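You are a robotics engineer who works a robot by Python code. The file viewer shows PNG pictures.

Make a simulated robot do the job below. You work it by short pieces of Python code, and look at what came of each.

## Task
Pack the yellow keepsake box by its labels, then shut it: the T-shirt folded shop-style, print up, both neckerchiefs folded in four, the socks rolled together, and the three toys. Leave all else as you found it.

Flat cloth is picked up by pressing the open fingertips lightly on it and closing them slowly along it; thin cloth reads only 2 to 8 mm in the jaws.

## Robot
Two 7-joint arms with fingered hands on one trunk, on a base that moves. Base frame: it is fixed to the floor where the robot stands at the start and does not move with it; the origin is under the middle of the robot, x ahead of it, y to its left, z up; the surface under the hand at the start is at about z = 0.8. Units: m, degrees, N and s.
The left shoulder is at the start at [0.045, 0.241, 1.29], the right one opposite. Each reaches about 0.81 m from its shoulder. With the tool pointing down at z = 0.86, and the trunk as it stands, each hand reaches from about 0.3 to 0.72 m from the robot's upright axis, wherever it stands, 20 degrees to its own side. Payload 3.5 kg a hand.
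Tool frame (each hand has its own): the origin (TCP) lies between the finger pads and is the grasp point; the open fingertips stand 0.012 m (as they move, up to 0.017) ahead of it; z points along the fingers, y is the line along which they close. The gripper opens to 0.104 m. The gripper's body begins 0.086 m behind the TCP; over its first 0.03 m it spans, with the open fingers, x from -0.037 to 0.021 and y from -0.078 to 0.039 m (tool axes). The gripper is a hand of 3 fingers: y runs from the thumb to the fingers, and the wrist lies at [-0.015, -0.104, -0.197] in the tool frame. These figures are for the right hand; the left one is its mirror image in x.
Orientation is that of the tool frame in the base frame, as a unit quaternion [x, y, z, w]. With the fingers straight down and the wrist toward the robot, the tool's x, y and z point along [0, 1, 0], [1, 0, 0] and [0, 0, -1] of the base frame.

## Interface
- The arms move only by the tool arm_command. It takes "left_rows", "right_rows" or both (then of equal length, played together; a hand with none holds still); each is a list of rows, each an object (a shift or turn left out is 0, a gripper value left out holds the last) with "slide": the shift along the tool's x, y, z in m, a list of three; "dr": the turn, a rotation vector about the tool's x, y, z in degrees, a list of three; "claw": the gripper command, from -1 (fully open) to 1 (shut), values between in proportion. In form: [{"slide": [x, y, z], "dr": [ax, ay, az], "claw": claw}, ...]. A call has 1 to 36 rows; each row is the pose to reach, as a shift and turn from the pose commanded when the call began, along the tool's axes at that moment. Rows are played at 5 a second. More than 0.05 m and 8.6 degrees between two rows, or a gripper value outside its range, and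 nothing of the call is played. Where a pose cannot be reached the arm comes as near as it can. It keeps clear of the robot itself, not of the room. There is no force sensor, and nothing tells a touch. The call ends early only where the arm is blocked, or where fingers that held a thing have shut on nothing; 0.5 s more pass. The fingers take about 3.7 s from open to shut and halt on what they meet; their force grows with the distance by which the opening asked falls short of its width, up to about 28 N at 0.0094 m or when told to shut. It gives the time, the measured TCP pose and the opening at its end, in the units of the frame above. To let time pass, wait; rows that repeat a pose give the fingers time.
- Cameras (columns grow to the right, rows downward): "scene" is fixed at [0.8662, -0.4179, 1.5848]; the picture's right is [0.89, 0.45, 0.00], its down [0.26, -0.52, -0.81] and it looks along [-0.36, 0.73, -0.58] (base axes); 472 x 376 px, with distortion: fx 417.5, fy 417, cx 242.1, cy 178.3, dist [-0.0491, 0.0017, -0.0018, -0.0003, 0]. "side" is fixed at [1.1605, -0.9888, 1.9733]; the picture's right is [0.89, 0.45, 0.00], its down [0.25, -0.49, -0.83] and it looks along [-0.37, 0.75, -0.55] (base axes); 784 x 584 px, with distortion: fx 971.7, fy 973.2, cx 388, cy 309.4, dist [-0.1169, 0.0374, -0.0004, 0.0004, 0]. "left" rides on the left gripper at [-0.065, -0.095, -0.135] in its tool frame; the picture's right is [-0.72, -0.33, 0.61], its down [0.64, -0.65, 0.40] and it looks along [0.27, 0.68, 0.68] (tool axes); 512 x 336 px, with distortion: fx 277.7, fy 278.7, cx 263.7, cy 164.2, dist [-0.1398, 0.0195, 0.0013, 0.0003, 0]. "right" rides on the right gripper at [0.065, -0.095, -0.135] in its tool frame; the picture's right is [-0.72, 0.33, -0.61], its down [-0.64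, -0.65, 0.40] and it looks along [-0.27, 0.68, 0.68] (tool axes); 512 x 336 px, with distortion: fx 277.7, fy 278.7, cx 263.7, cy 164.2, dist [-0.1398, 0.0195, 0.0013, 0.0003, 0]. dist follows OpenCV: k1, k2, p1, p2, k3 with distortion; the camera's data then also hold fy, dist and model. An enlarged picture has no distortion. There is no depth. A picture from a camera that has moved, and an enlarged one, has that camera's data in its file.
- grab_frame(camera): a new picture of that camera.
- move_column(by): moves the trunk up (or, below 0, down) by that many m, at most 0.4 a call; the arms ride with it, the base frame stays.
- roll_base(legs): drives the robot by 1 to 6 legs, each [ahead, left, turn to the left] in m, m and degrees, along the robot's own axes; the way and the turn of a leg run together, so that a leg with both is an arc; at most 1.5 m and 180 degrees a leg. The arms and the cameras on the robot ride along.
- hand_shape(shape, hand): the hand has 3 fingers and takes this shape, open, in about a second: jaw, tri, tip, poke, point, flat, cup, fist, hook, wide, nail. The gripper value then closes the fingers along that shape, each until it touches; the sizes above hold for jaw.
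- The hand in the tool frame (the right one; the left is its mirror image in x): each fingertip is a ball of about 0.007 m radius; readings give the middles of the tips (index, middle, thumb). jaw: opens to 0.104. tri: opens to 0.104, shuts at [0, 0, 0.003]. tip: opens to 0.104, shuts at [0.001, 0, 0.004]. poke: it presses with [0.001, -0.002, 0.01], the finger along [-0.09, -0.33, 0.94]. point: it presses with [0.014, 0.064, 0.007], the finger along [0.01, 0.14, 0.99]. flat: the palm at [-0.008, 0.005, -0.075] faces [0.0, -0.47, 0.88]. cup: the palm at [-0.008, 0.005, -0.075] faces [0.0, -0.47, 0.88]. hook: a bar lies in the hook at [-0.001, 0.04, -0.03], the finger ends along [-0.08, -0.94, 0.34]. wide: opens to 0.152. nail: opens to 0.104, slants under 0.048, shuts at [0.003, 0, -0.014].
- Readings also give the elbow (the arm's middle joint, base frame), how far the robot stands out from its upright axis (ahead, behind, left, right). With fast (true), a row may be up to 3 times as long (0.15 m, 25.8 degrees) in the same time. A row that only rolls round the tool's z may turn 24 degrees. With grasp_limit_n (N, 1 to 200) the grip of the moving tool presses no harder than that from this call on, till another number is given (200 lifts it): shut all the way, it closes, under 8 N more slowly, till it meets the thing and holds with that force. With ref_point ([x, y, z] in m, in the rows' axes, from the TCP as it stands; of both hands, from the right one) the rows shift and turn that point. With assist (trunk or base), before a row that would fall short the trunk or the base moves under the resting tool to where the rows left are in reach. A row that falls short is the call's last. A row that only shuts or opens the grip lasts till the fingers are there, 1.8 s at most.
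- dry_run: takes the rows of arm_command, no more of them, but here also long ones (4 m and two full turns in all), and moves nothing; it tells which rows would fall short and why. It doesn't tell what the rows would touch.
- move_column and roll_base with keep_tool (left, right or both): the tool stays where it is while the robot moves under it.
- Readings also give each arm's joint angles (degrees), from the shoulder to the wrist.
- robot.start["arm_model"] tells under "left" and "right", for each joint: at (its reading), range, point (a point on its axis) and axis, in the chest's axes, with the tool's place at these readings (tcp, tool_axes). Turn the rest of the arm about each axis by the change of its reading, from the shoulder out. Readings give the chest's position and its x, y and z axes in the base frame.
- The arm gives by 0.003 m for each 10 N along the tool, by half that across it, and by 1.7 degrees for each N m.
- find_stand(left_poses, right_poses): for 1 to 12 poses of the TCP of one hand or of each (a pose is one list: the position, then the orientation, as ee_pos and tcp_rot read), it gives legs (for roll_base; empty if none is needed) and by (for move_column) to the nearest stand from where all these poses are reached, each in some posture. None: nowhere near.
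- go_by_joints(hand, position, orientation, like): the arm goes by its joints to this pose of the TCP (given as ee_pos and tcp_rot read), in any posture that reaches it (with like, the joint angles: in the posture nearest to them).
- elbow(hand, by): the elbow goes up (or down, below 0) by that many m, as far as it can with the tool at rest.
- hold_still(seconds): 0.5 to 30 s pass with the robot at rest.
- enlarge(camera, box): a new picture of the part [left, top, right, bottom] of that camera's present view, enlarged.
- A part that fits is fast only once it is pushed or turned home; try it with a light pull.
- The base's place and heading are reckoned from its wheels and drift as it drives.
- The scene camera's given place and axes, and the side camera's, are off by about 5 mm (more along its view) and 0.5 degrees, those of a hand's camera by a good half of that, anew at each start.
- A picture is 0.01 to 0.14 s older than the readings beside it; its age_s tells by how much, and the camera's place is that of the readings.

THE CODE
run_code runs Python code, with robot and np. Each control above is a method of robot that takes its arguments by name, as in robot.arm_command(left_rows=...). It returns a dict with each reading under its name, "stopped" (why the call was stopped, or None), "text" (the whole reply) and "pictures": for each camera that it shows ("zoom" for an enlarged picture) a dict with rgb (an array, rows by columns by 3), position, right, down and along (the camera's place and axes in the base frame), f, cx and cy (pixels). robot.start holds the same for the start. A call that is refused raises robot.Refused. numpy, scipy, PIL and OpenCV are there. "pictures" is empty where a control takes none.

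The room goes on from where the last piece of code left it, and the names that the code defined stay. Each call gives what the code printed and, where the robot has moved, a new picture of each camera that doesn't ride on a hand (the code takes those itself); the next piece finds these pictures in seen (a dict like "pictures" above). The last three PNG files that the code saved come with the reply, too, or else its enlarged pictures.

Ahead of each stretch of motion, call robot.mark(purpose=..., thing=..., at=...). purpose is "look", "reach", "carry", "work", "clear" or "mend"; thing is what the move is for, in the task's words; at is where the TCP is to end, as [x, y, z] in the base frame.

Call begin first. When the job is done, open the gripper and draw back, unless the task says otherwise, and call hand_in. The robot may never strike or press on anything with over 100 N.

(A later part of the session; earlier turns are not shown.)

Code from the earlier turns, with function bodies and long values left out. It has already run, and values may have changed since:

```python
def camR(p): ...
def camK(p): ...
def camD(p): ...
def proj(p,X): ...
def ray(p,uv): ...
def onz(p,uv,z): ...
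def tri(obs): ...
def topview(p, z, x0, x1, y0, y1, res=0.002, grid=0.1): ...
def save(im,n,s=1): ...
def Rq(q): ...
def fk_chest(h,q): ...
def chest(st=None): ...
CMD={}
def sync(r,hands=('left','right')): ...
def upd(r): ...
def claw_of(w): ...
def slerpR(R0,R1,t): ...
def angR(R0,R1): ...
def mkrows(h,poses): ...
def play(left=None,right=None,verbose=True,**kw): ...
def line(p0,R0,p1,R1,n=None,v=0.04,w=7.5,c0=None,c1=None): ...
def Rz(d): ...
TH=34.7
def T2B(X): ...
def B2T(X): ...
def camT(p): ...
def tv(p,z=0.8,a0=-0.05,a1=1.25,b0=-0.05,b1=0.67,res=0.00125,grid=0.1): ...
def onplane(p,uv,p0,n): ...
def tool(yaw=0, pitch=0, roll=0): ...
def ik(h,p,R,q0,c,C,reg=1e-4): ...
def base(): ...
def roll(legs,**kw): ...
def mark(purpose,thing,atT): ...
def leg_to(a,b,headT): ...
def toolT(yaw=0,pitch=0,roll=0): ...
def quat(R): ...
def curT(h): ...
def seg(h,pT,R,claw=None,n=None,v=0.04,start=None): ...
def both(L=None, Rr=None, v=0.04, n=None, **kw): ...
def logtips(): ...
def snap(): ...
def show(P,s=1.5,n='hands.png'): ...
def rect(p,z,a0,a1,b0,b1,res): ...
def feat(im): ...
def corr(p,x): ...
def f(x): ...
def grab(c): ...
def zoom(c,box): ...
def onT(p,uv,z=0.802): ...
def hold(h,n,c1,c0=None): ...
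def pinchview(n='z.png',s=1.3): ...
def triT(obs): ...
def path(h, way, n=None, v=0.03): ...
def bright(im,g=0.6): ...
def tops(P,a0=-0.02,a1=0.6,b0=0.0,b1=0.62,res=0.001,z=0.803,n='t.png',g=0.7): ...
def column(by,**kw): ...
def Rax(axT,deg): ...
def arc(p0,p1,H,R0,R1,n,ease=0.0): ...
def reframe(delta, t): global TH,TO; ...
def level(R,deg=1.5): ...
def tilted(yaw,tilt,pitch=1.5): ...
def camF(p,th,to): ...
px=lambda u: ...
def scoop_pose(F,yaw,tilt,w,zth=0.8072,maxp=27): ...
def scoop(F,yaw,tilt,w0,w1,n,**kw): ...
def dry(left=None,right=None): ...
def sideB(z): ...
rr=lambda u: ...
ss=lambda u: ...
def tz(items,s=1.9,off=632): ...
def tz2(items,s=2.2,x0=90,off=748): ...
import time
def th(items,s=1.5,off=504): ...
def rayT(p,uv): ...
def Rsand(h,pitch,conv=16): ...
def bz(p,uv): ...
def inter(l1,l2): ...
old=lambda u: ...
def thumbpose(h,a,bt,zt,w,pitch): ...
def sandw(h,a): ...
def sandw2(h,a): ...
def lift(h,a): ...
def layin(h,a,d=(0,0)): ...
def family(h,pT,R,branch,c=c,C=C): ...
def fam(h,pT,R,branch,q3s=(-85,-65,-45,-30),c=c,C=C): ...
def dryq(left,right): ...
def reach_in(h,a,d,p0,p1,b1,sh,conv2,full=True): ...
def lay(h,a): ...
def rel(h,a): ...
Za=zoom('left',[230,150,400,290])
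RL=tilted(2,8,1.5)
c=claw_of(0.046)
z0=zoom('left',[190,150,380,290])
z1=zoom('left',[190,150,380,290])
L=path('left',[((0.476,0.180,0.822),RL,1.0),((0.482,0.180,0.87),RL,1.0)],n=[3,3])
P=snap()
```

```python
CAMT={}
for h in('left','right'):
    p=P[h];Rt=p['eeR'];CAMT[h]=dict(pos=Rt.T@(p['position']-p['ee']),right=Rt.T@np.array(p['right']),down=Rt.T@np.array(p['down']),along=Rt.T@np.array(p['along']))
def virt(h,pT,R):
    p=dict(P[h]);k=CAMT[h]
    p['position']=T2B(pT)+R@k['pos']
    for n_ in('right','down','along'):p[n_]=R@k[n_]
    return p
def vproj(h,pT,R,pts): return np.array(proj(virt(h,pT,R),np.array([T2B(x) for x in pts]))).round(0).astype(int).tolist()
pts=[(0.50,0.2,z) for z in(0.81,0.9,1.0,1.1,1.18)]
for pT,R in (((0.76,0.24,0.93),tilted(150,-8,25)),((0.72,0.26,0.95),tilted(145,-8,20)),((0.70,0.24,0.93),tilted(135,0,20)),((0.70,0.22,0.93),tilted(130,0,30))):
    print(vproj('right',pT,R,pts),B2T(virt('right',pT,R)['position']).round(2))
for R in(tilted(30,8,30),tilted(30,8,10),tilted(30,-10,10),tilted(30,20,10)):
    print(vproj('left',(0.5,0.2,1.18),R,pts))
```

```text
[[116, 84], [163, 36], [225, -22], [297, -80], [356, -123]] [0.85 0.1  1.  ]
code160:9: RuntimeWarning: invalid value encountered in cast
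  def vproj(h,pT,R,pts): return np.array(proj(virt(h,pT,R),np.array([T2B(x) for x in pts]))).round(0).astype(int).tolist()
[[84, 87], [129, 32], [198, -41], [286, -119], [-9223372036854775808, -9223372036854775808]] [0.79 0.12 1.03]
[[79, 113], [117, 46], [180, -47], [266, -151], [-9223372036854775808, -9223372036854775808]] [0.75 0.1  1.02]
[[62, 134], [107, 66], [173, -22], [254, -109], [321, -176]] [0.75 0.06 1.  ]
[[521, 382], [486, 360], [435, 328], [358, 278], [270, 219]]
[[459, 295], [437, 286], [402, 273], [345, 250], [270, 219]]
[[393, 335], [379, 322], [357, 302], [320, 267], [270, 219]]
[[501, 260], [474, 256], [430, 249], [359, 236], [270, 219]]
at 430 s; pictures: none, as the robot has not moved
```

```python
for pT,R in (((0.74,0.24,0.96),tilted(138,0,40)),((0.72,0.25,0.98),tilted(140,0,45)),((0.72,0.25,0.98),tilted(145,-10,45))):
    print(vproj('right',pT,R,pts),B2T(virt('right',pT,R)['position']).round(2))
RL1=tilted(25,5,8);RR1=tilted(140,0,45)
L=path('left',[((0.50,0.19,1.0),slerpR(RL,RL1,.4)),((0.50,0.20,1.18),RL1)],n=[5,8])
Rr=path('right',[((0.72,0.25,0.98),RR1,claw_of(0.06))],n=[13])
print(dry(L,Rr))
```

```text
[[30, 152], [74, 90], [133, 17], [198, -53], [251, -102]] [0.82 0.08 1.  ]
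[[7, 186], [53, 120], [116, 45], [184, -26], [237, -75]] [0.8  0.09 1.01]
[[20, 153], [78, 99], [151, 40], [226, -14], [282, -49]] [0.81 0.1  1.  ]
True
at 430 s; pictures: scene, side
```

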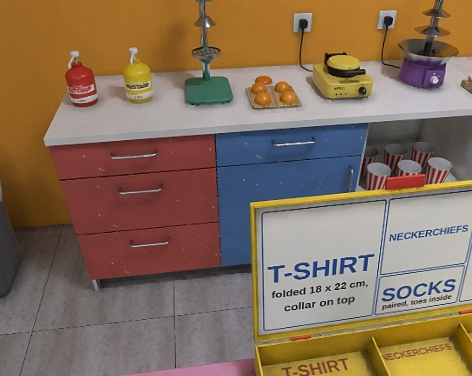

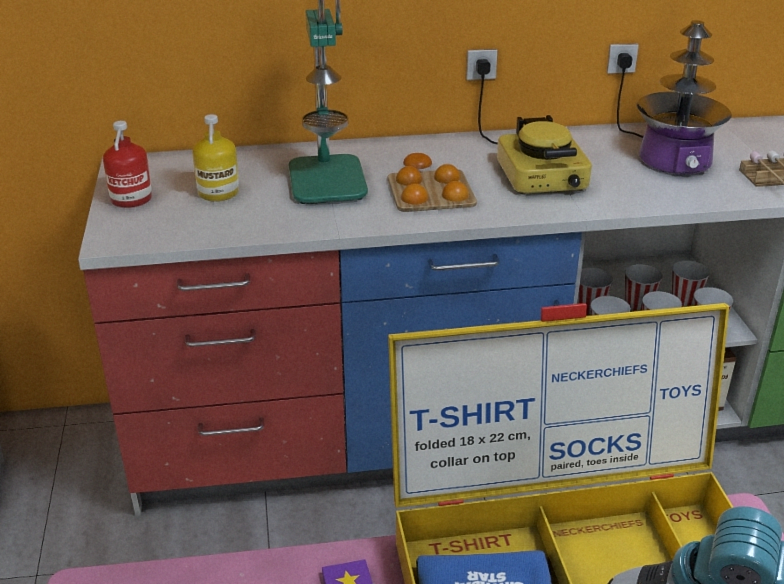

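```python
RR1=tilted(150,0,38)
Rr=path('right',[((0.72,0.24,0.98),RR1,claw_of(0.06))],n=[13])
if dry(L,Rr): play(L,Rr)
time.sleep(1.5)
P=snap();show(P)
```

```text
left err mm [-0.5  0.2  0. ] ang 0.2 w 0.0059 q [91.6, 35.0, -30.7, 109.1, 91.8, -99.1, 3.7]
right err mm [ 0.  -0.4 -0.1] ang 0.4 w 0.0581 q [34.2, 36.0, -19.5, 121.0, 75.5, -52.2, -21.3]
at 436 s; pictures: scene, side, hands.png
```

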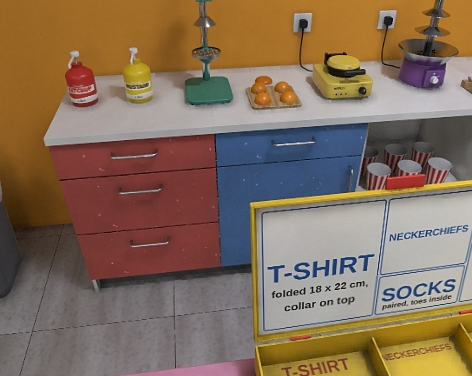

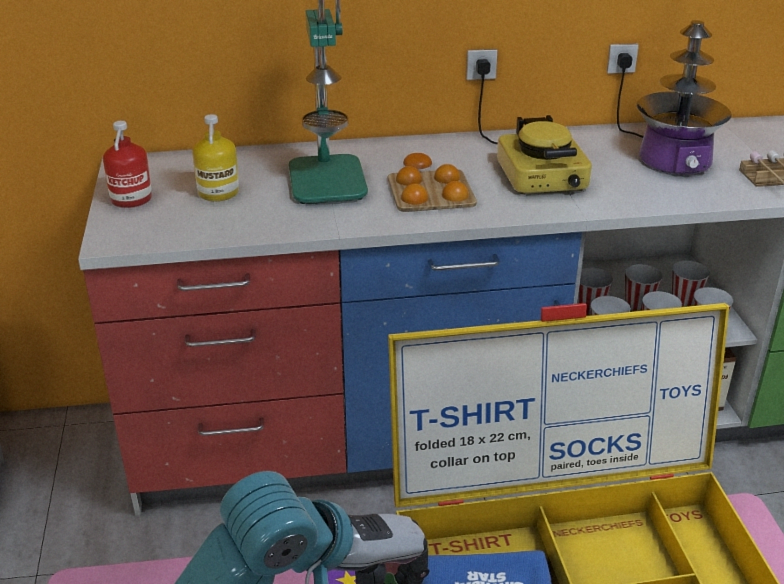

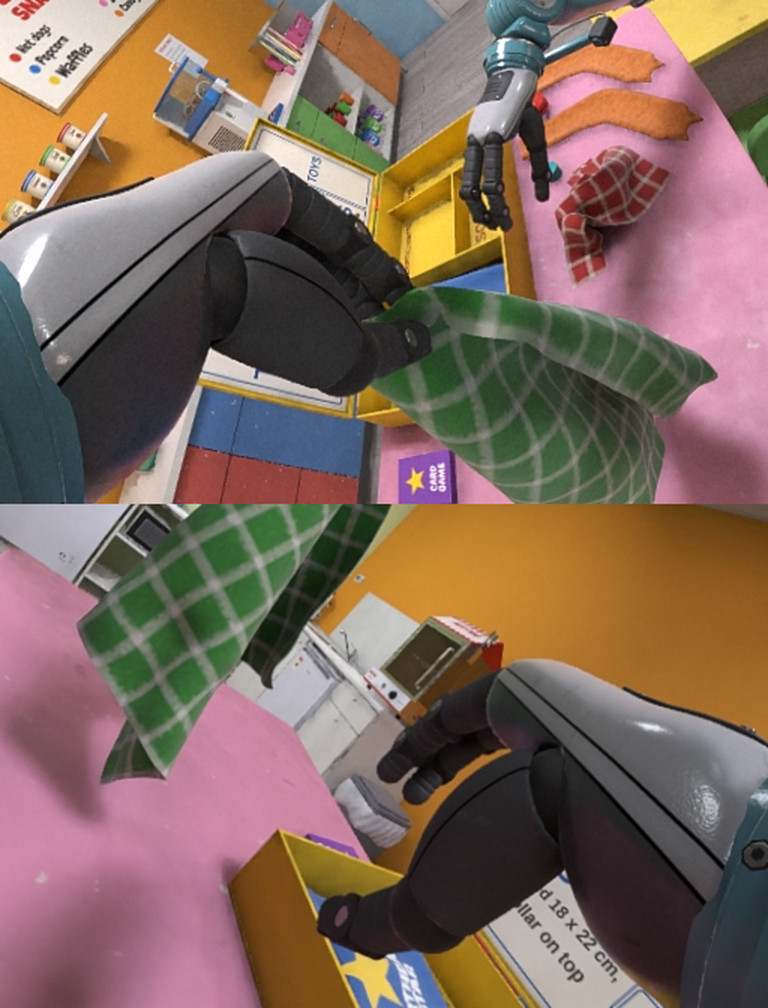

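```python
Za=zoom('left',[340,180,512,336]);Zb=zoom('right',[30,0,270,200])
save(bright(np.hstack([Za['rgb'][:,50:460],Zb['rgb'][:,50:460]]),0.7),'z.png',1.85)
for u in((717,377),(662,417),(700,358)):
    for v in((165,778),(100,782),(78,622),(270,688)):
        X,e=triT([(P['left'],np.array(u)/1.5),(P['right'],(np.array(v)-[0,504])/1.5)])
        if e[0]<0.012: print(u,v,X.round(3),e[0],np.linalg.norm(X-curT('left')).round(3))
```

```text
(717, 377) (78, 622) [0.525 0.124 0.923] 0.0 0.269
(662, 417) (100, 782) [0.524 0.196 0.821] 0.0015 0.36
(700, 358) (78, 622) [0.54  0.127 0.929] 0.0042 0.264
at 438 s; pictures: z.png
```

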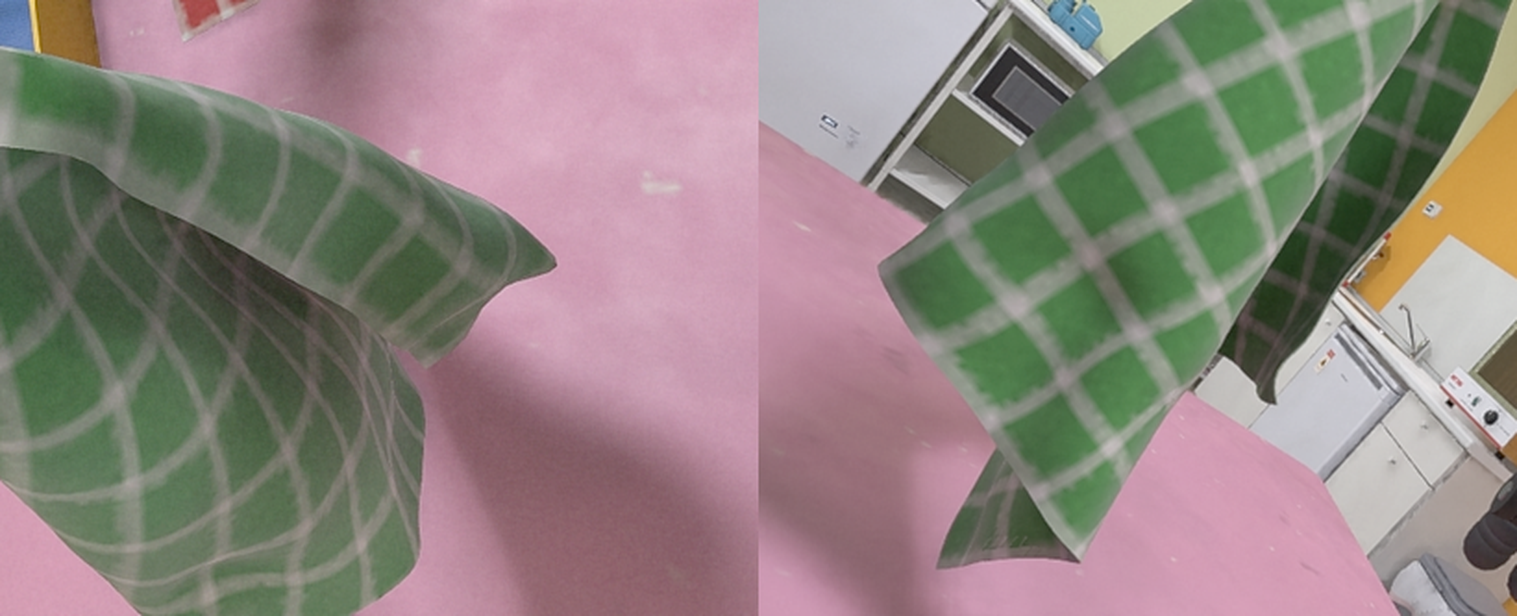

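```python
RL2=tilted(110,10,22);RR2=tilted(178,-55,0)
L=path('left',[((0.52,0.23,1.185),RL2)],n=[14])
Rr=path('right',[((0.64,0.10,0.97),RR2,claw_of(0.05))],n=[14])
print(dry(L,Rr))
print(vproj('right',(0.64,0.10,0.97),RR2,[(0.575,0.22,0.93),(0.52,0.23,0.82),(0.52,0.23,1.05)]),vproj('left',(0.52,0.23,1.185),RL2,[(0.575,0.22,0.93),(0.52,0.23,0.82)]))
```

```text
right hand would fall short: row 8, 9, 10, 11, 12, 13, 14 (row 8: joint 4 at its end (1 is at the shoulder); short by 0.01 m and 4.0 degrees; the last pose is in reach with the trunk moved by 0.1 m; with assist the robot looks for a place from which the rows are in reach)
False
[[236, 218], [178, 162], [344, 217]] [[520, 313], [500, 337]]
at 438 s; pictures: scene, side
```

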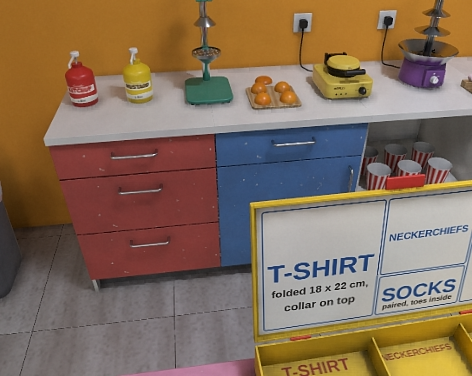

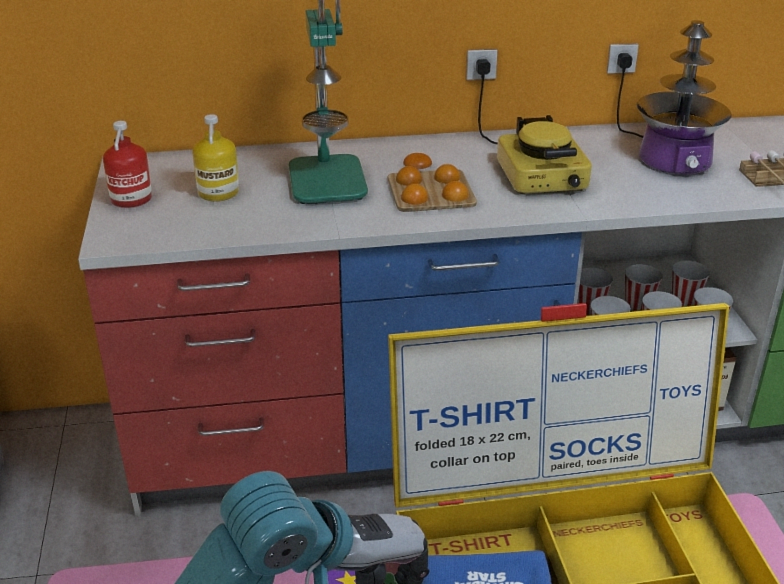

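```python
RL2=tilted(110,0,8);RR2=tilted(176,-48,0)
pl=(0.485,0.26,1.185);pr=(0.595,0.15,0.955)
L=path('left',[(pl,RL2)],n=[14])
Rr=path('right',[((0.68,0.19,0.965),slerpR(RR1,RR2,.5)),(pr,RR2,claw_of(0.05))],n=[7,7])
print(dry(L,Rr))
print(vproj('right',pr,RR2,[(0.54,0.25,0.93),(0.485,0.26,0.82),(0.485,0.26,1.05)]),vproj('left',pl,RL2,[(0.54,0.25,0.93),(0.485,0.26,0.82)]))
```

```text
True
[[258, 221], [193, 168], [376, 212]] [[450, 292], [424, 306]]
at 438 s; pictures: scene, side
```

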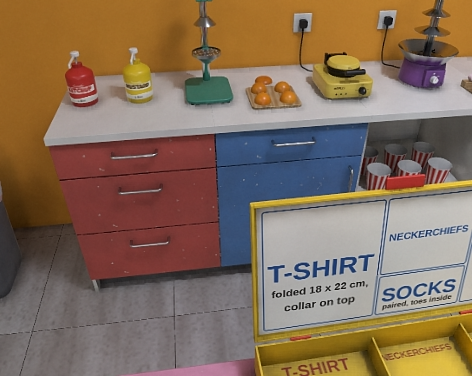

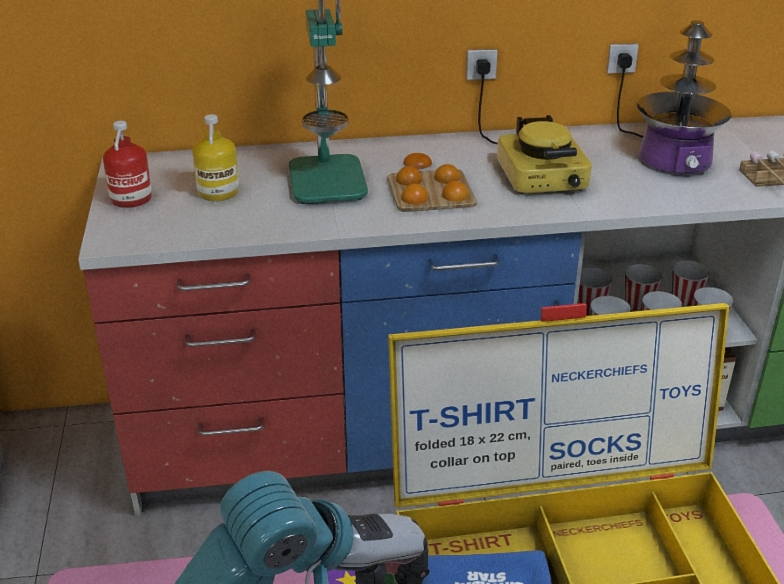

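```python
mark('reach','green neckerchief, second corner',(0.54,0.25,0.95))
play(L,Rr)
time.sleep(2.0)
P=snap();show(P)
```

```text
left err mm [-0.3  0.6 -0.3] ang 0.3 w 0.0052 q [130.7, 31.6, -83.9, 105.9, 75.1, -105.9, 87.4]
right err mm [-0.8  0.9 -0.5] ang 0.3 w 0.0503 q [51.2, 12.6, -63.7, 138.0, 11.9, -91.6, -19.3]
at 445 s; pictures: scene, side, hands.png
```

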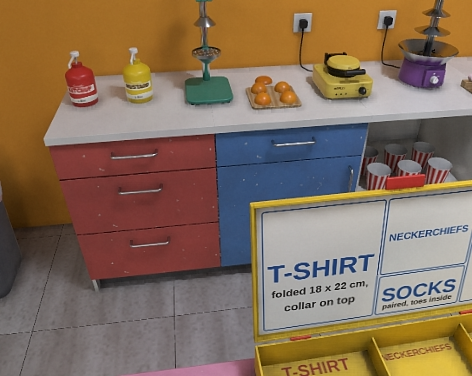

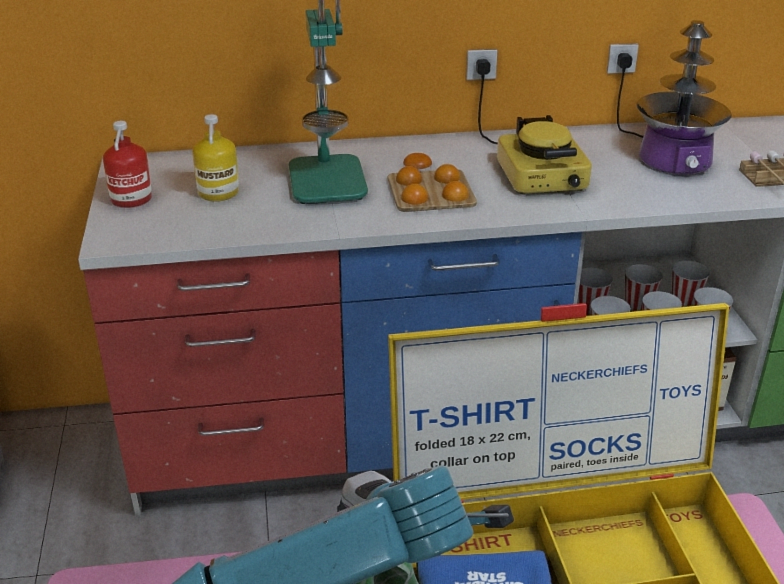

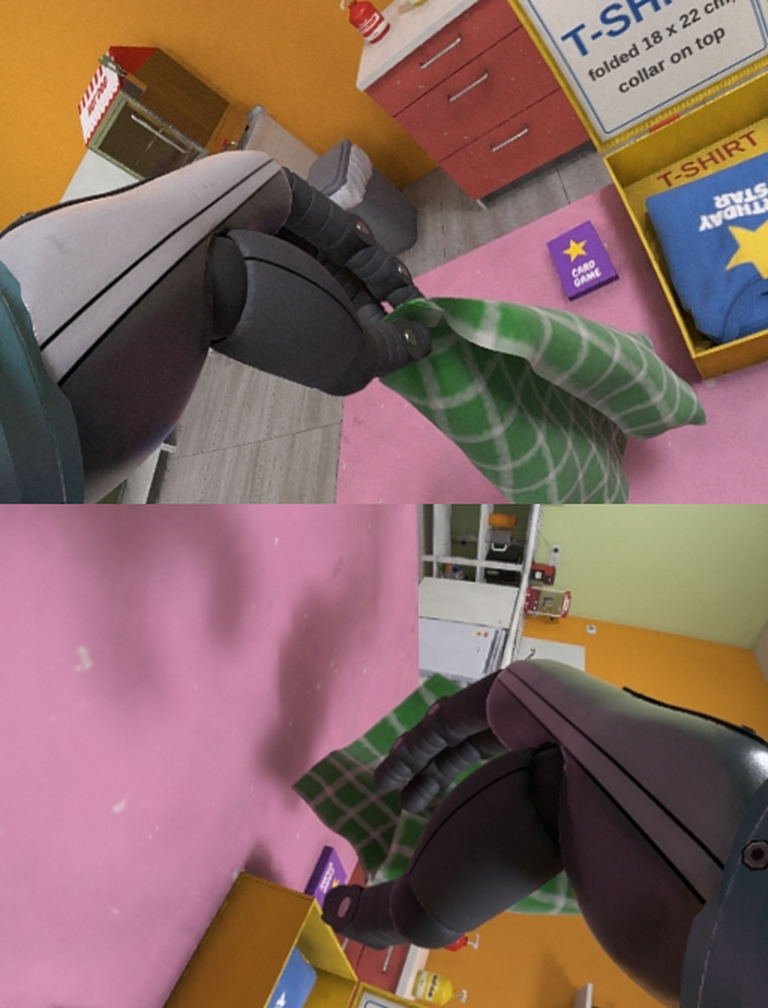

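```python
def atdist(p,uv,CT,D):
    o=B2T(p['position']);d=Rz(-TH)@ray(p,[uv])[0];w=o-np.array(CT)
    bq=w@d;t=-bq+np.sqrt(bq*bq-(w@w-D*D));return o+t*d
Za=zoom('left',[340,180,512,336]);Zb=zoom('right',[180,100,400,290])
save(bright(np.hstack([Za['rgb'][:,50:460],Zb['rgb'][:,50:460]]),0.6),'z.png',1.85)
for nm,u,D in(('corner',(645,437),0.257),('fold',(705,422),0.269),('edge mid',(560,385),0.125)):
    X=atdist(P['left'],np.array(u)/1.5,curT('left'),D);print(nm,X.round(3),(np.array(proj(P['right'],T2B(X)[None]))*1.5+[0,504]).round(0),((np.array(proj(Zb,T2B(X)[None]))-[50,0])*1.85+[758,0]).round(0))
```

```text
corner [0.521 0.258 0.931] [[397. 820.]] [[1053.  348.]]
fold [0.567 0.259 0.929] [[373. 874.]] [[1003.  461.]]
edge mid [0.505 0.269 1.062] [[576. 853.]] [[1432.  421.]]
at 445 s; pictures: z.png
```

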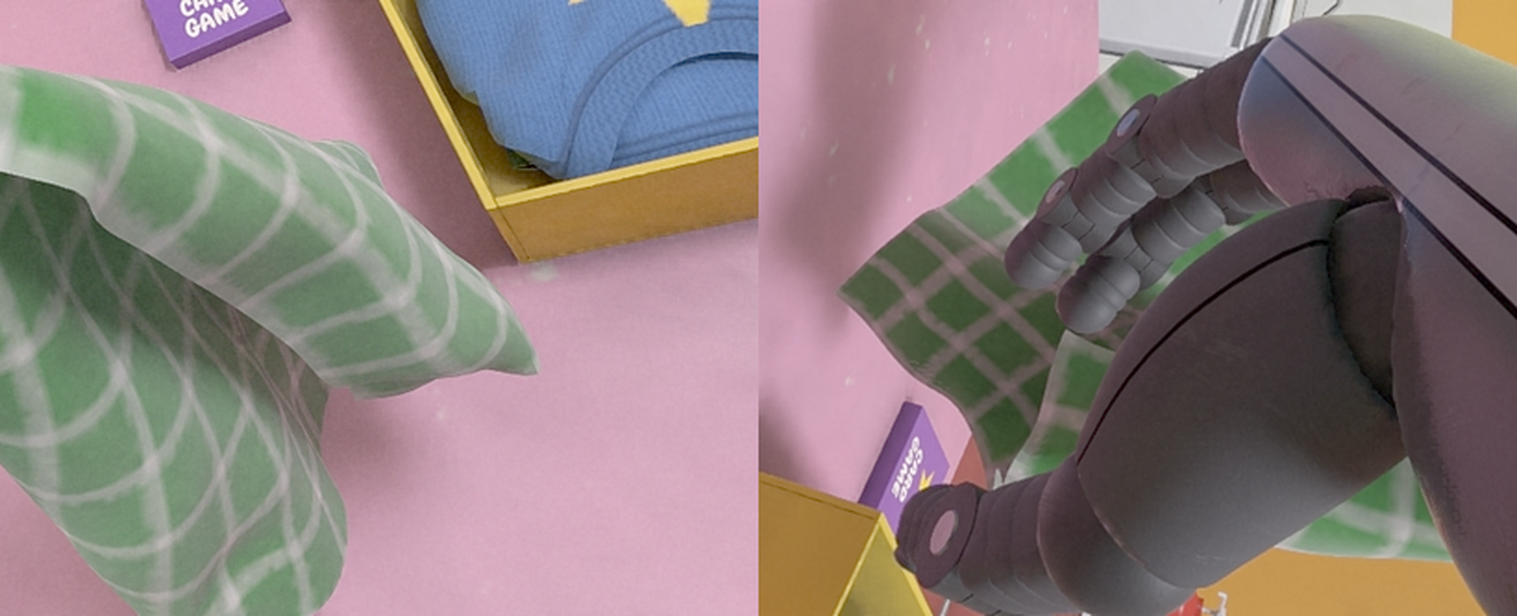

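```python
RL3=tilted(100,0,5);RL4=tilted(92,0,25)
L=path('left',[((0.34,0.135,1.185),RL3),((0.33,0.135,1.15),RL3),((0.325,0.22,1.06),slerpR(RL3,RL4,.3)),((0.31,0.36,0.93),slerpR(RL3,RL4,.8)),((0.305,0.44,0.86),RL4)],n=[10,3,5,7,4])
RR3=tilted(165,-15,3)
Rr=path('right',[((0.60,0.17,0.96),RR2),((0.53,0.24,0.97),RR3,claw_of(0.046))],n=[18,11])
print(dry(L,Rr))
```

```text
True
at 445 s; pictures: scene, side
```

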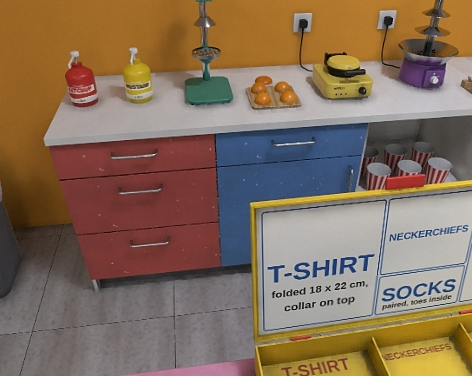

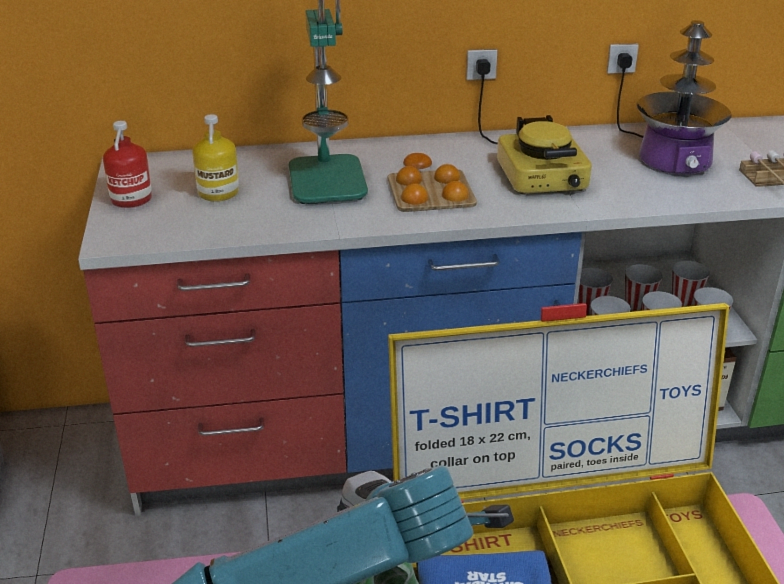

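```python
L=path('left',[((0.34,0.135,1.18),RL3),((0.33,0.175,1.14),RL3),((0.32,0.25,1.06),slerpR(RL3,RL4,.3)),((0.31,0.37,0.93),slerpR(RL3,RL4,.8)),((0.305,0.445,0.86),RL4)],n=[10,3,5,7,4])
if dry(L,Rr):
    mark('work','green neckerchief: spread it',(0.305,0.445,0.86))
    play(L,Rr)
P=snap();show(P);tops(P,0.05,0.65,0.0,0.5,res=0.0009,z=0.806)
```

```text
left err mm [ 0.1  1.  -0.5] ang 0.2 w 0.0052 q [88.0, 50.2, -100.7, 81.8, 14.8, -33.0, 85.3]
right err mm [-0.7  0.9  0.9] ang 0.3 w 0.0474 q [67.2, -1.4, -49.2, 97.4, 43.0, -87.3, -10.8]
at 451 s; pictures: scene, side, hands.png, t.png
```

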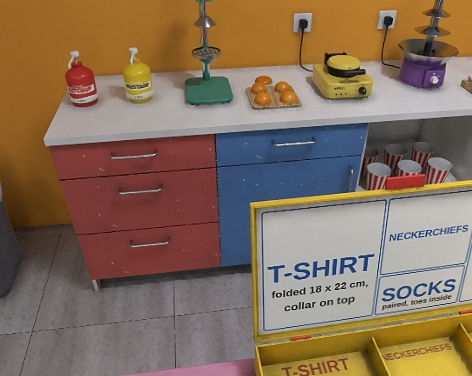

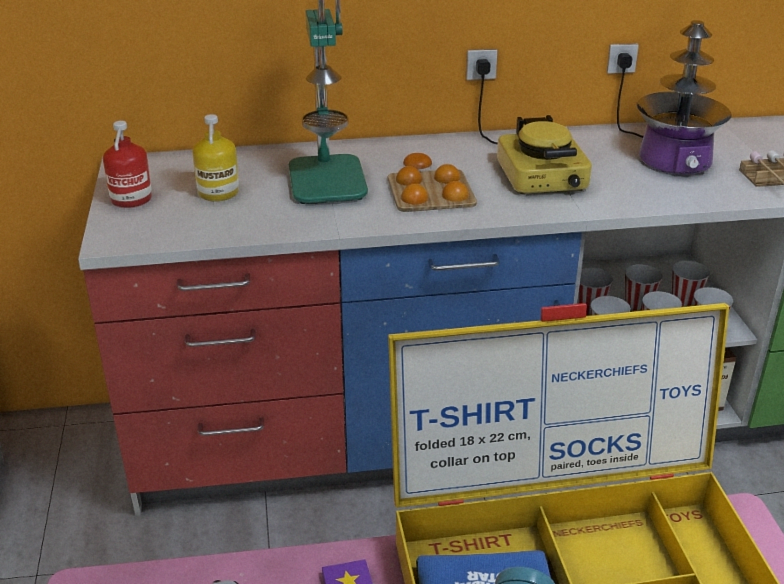

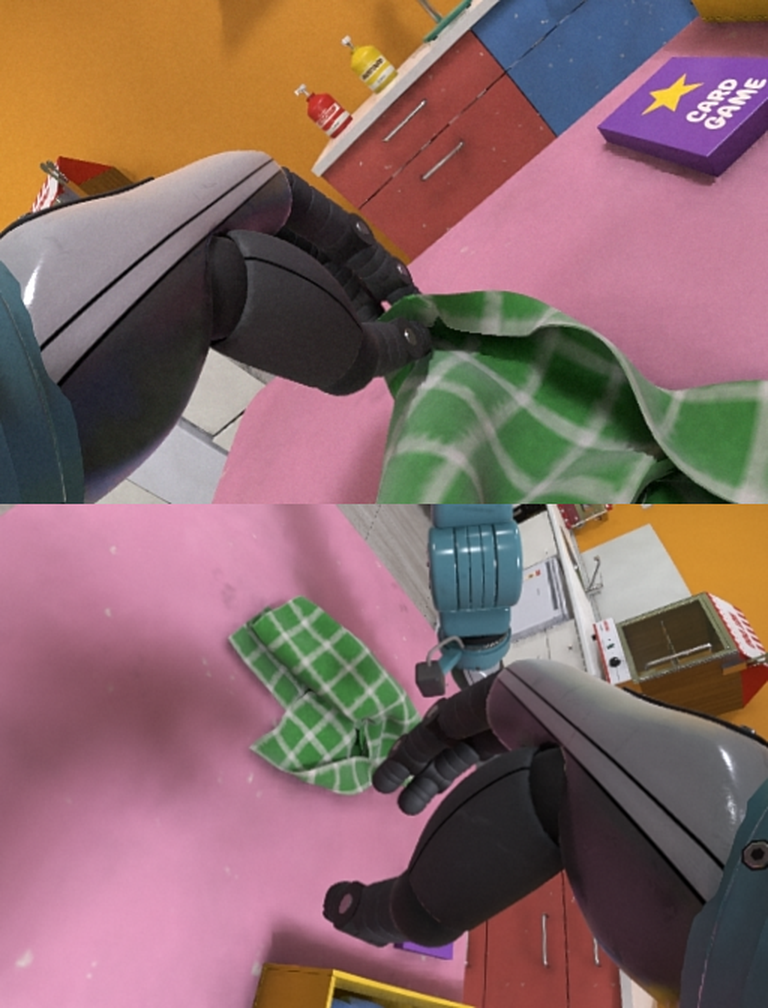

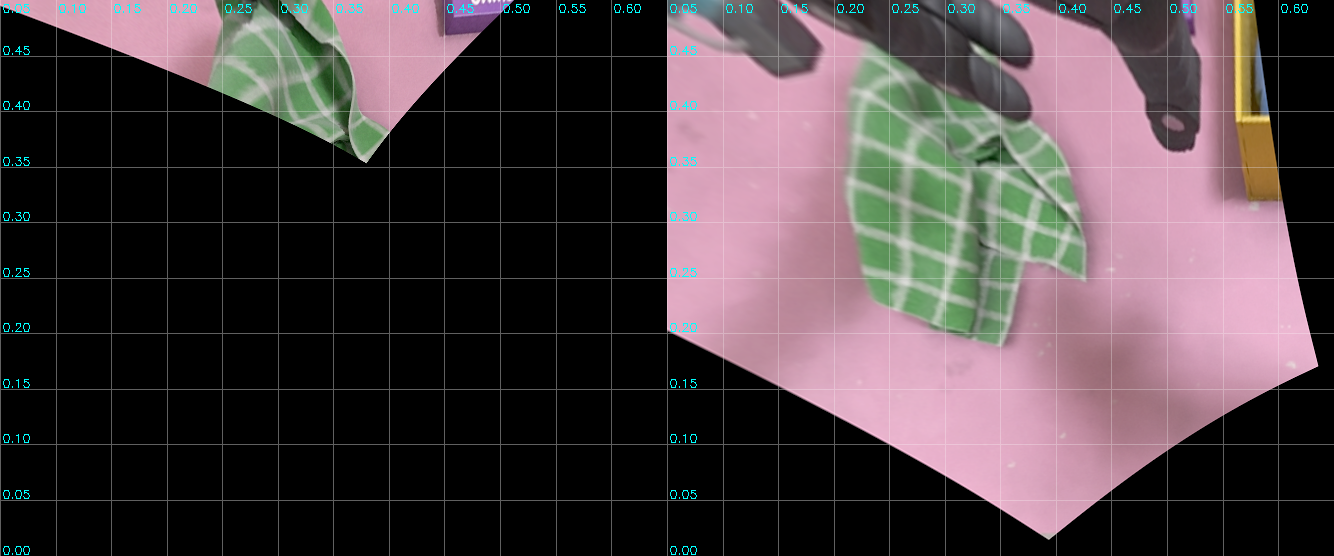

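```python
Zb=zoom('right',[135,50,305,210]);save(bright(Zb['rgb'],0.7),'z.png',2.4)
```

```text
at 451 s; pictures: z.png
```

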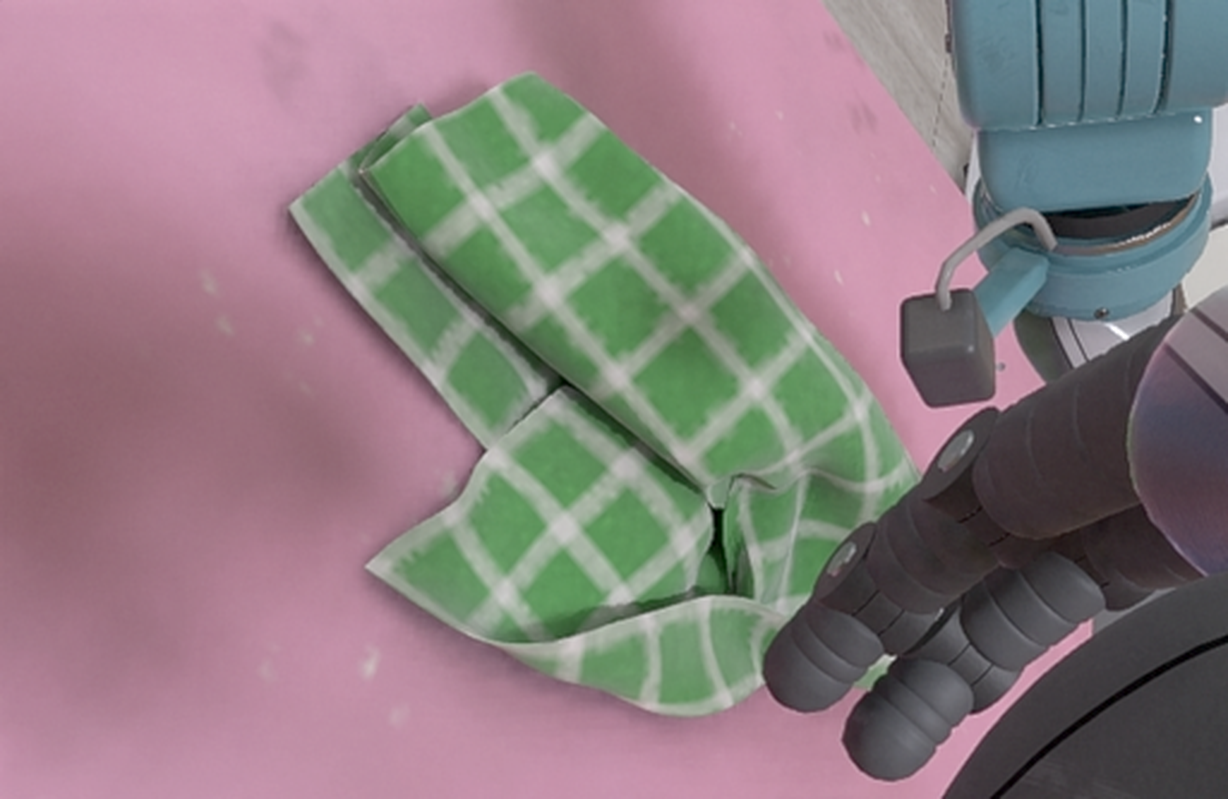

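```python
RR4=tilted(132,-5,1.5);Z1=Zb
Rr=path('right',[((0.42,0.262,0.865),RR4)],n=[7])
if dry(None,Rr):
    mark('reach','green neckerchief, second corner',(0.413,0.265,0.812))
    play(None,Rr)
Zb=zoom('right',[120,160,300,300]);save(bright(Zb['rgb'],0.7),'z.png',2)
```

```text
right err mm [-0.6  1.6  0.3] ang 0.5 w 0.0474 q [77.5, -17.5, -77.6, 62.1, 35.4, -66.5, 36.3]
at 453 s; pictures: scene, side, z.png
```

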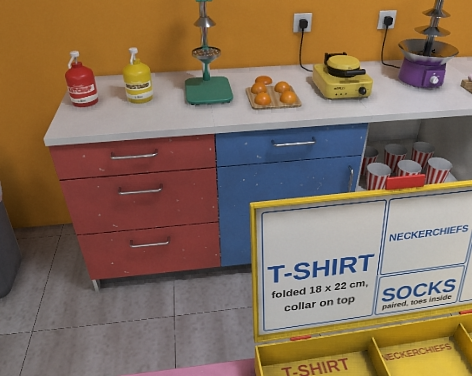

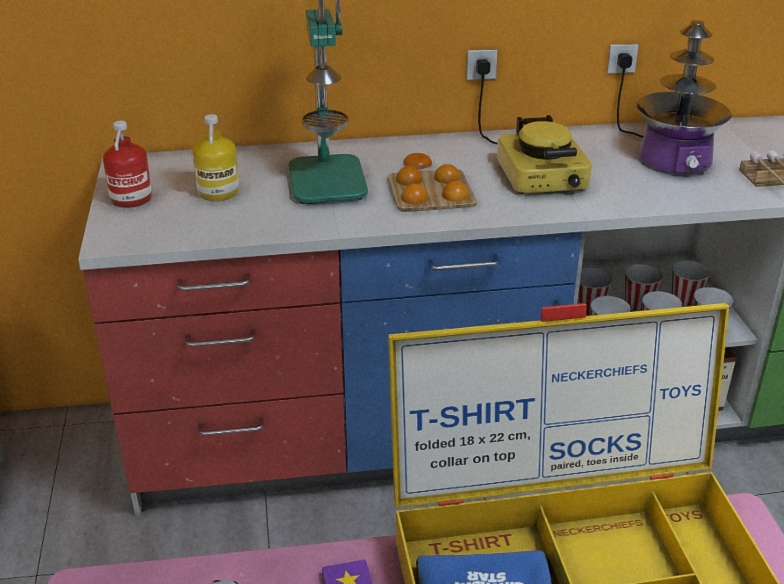

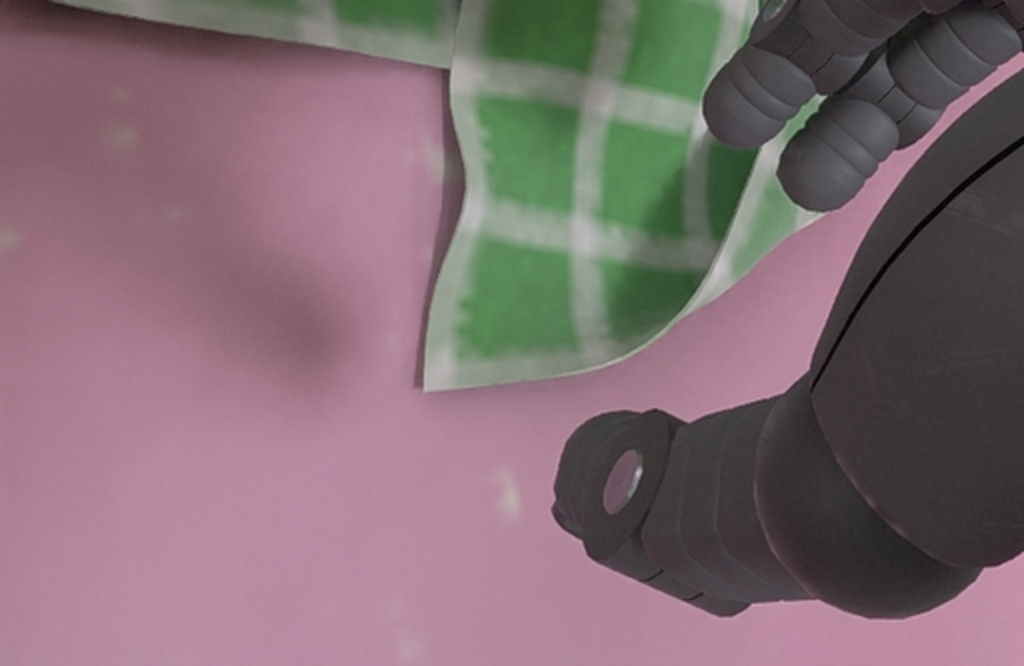

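```python
X,e=triT([(Z1,np.array((365,567))/2.4),(Zb,np.array((424,390))/2)]);X2,e2=triT([(Z1,np.array((512,602))/2.4),(Zb,np.array((583,240))/2)]);print(X,e,X2,e2)
u=(X2-X)[:2];hd=np.degrees(np.arctan2(u[1],u[0]));print(hd)
u/=np.linalg.norm(u);G=np.r_[X[:2]+0.018*u,0.8116];print(G)
RR4=tilted(float(np.clip(hd,120,150)),-5,1.5)
Rr=path('right',[((G[0],G[1],0.835),RR4),(G,RR4)],n=[2,3])
if dry(None,Rr) and e[0]<0.003:
    play(None,Rr)
    z0=zoom('right',[150,150,340,290])
    play(None,hold('right',10,1.0),grasp_limit_n=10)
    z1=zoom('right',[150,150,340,290]);logtips()
    save(bright(np.hstack([z0['rgb'],z1['rgb']]),0.7),'z.png',1.3)
```

```text
[0.4239 0.2495 0.8006] [0.0003 0.0003] [0.4039 0.2949 0.7962] [0.0016 0.0016]
113.81294250414739
[0.4166 0.266  0.8116]
right err mm [-1.6  2.   1.3] ang 0.4 w 0.0474 q [77.3, -23.0, -88.3, 50.6, 33.6, -62.4, 52.5]
right err mm [-1.4  1.6  1.1] ang 0.4 w 0.0 q [77.3, -23.0, -88.3, 50.7, 33.6, -62.4, 52.5]
left 1.0 0.0052 [[-0.0068, 0.0088, 0.0036], [0.0111, 0.0082, 0.0025], [-0.0012, -0.0055, 0.0012]]
right 1.0 0.0 [[0.0049, 0.0043, 0.0037], [-0.0112, 0.0002, 0.0037], [-0.0024, -0.0031, 0.0039]]
at 459 s; pictures: scene, side, z.png
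```

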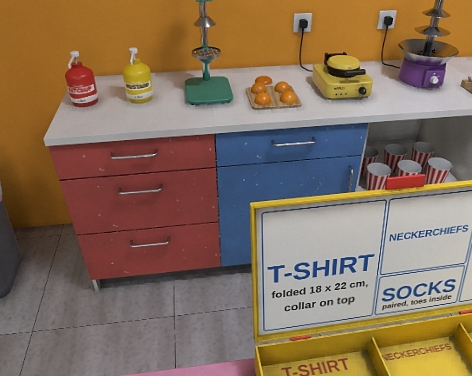

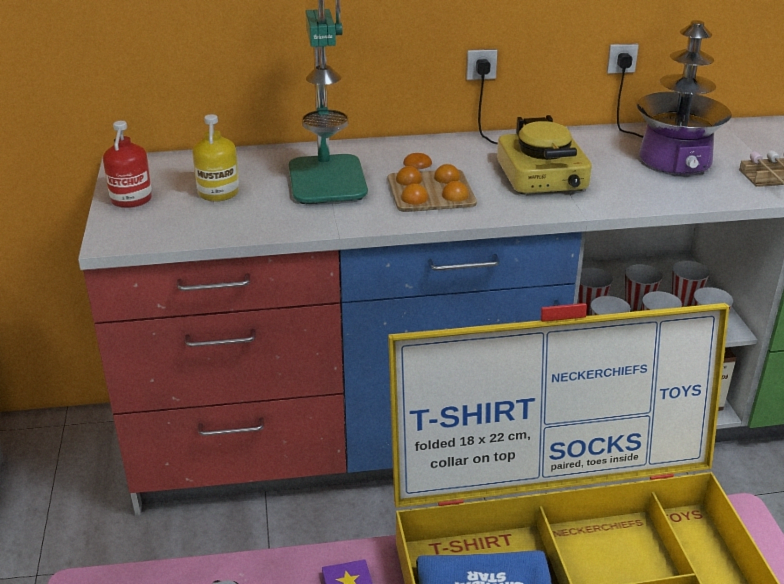

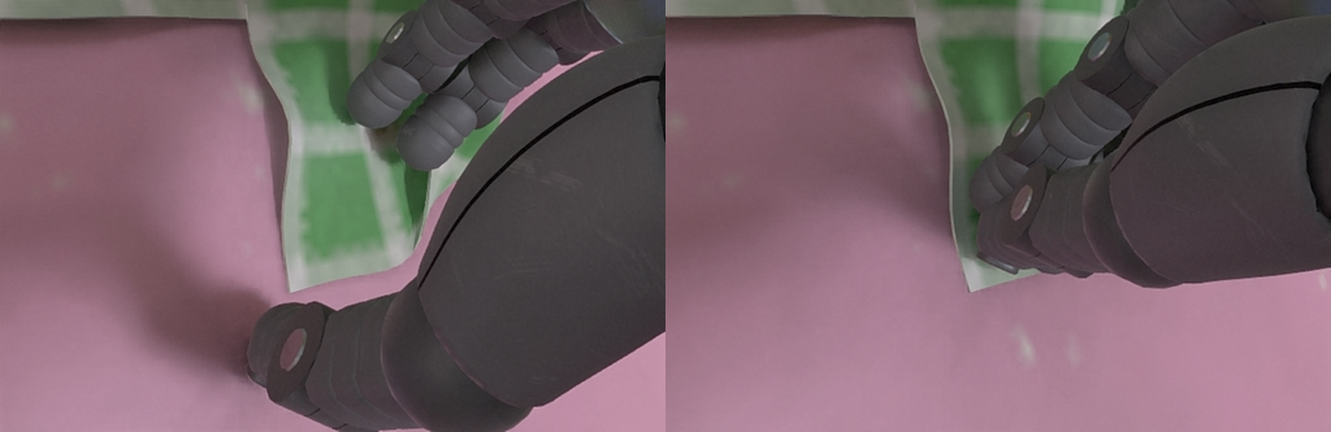

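```python
c=claw_of(0.046);RR4=tilted(130,-5,1.0);G=np.array([0.4135,0.264,0.8092])
Rr=path('right',[((G[0],G[1],0.819),RR4,c)],n=[3]);Rr[0]=(Rr[0][0],Rr[0][1],1.0)
Rr+=[(T2B((G[0],G[1],0.819)),RR4,c)]+line(T2B((G[0],G[1],0.819)),RR4,T2B(G),RR4,n=2,c0=c,c1=c)
mark('mend','green neckerchief, second corner',G)
play(None,Rr)
z0=zoom('right',[150,150,340,290])
play(None,hold('right',10,1.0),grasp_limit_n=10)
z1=zoom('right',[150,150,340,290]);logtips()
save(bright(np.hstack([z0['rgb'],z1['rgb']]),0.7),'z.png',1.3)
```

```text
right err mm [-1.9  2.   3.6] ang 0.3 w 0.0437 q [77.3, -20.9, -87.2, 51.8, 38.3, -57.3, 40.8]
right err mm [-2.2  2.4  3.8] ang 0.7 w 0.0 q [77.3, -20.8, -87.3, 52.1, 37.9, -57.2, 41.3]
left 1.0 0.0052 [[-0.0068, 0.0088, 0.0036], [0.0111, 0.0082, 0.0025], [-0.0012, -0.0055, 0.0012]]
right 1.0 0.0 [[0.006, 0.005, 0.0054], [-0.0109, 0.0031, 0.0039], [0.0006, -0.005, 0.0045]]
at 466 s; pictures: scene, side, z.png
```

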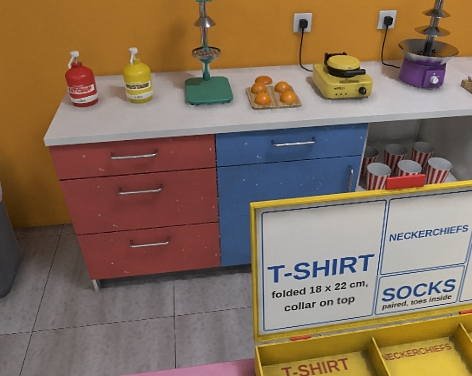

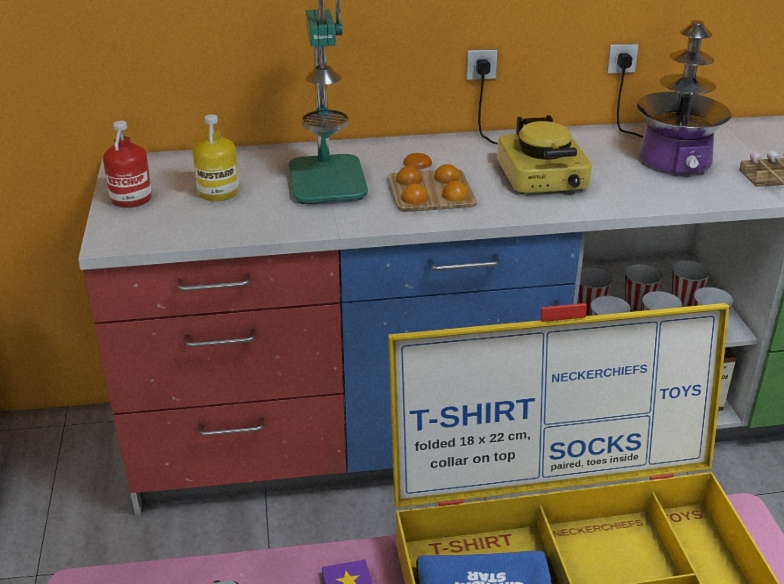

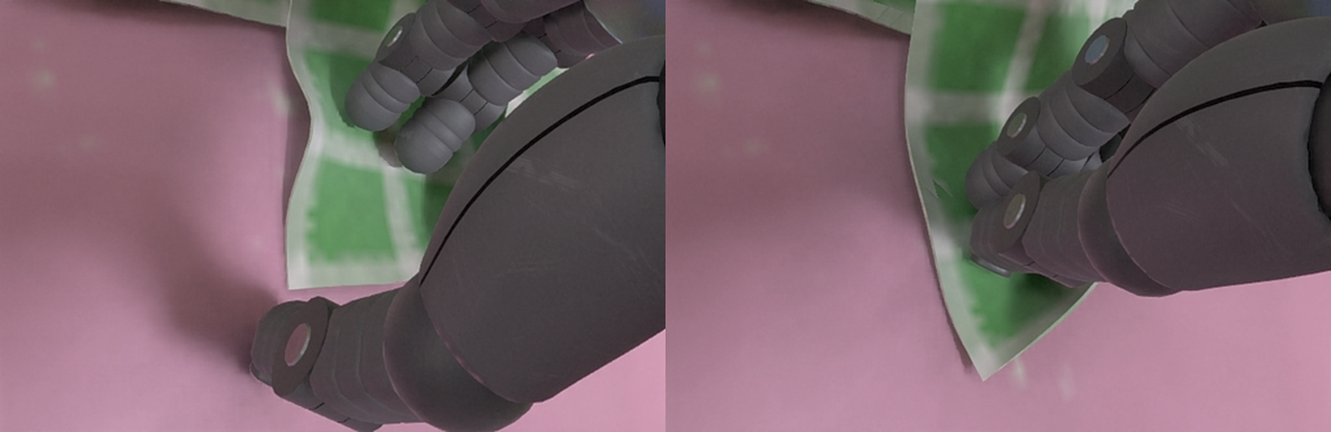

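```python
X=onT(z1,np.array([(983-666,378)])/1.3,0.802)[0];E1=onT(z1,np.array([(912-666,120)])/1.3,0.802)[0];E2=onT(z1,np.array([(1090-666,287)])/1.3,0.802)[0]
u1=(E1-X)[:2];u2=(E2-X)[:2];u=u1/np.linalg.norm(u1)+u2/np.linalg.norm(u2);u/=np.linalg.norm(u);print(X,E1,E2,np.degrees(np.arctan2(u[1],u[0])))
c=claw_of(0.046);RR4=tilted(128,0,3.5);G=np.r_[X[:2]+0.019*u,0.8105]
p0=curT('right')
Rr=path('right',[((p0[0],p0[1],0.821),CMD['right'][1],1.0),((G[0],G[1],0.821),RR4,c)],n=[1,2]);Rr[1]=(Rr[1][0],Rr[1][1],c)
Rr+=[Rr[-1]]+line(T2B((G[0],G[1],0.821)),RR4,T2B(G),RR4,n=2,c0=c,c1=c)
if dry(None,Rr):
    play(None,Rr);logtips()
    z0=zoom('right',[150,150,340,290]);save(bright(z0['rgb'],0.7),'z.png',1.6)
```

```text
[0.4422 0.2487 0.802 ] [0.388  0.2496 0.802 ] [0.4347 0.2864 0.802 ] 140.17478549528872
right err mm [-1.7  1.6  3.4] ang 0.2 w 0.0448 q [75.2, -13.6, -85.6, 62.5, 35.5, -56.9, 46.6]
left 1.0 0.0052 [[-0.0068, 0.0088, 0.0036], [0.0111, 0.0082, 0.0025], [-0.0012, -0.0055, 0.0012]]
right 0.12 0.0448 [[0.0065, 0.0303, 0.0039], [-0.0107, 0.0297, 0.004], [-0.0013, -0.0305, 0.0035]]
at 468 s; pictures: scene, side, z.png
```

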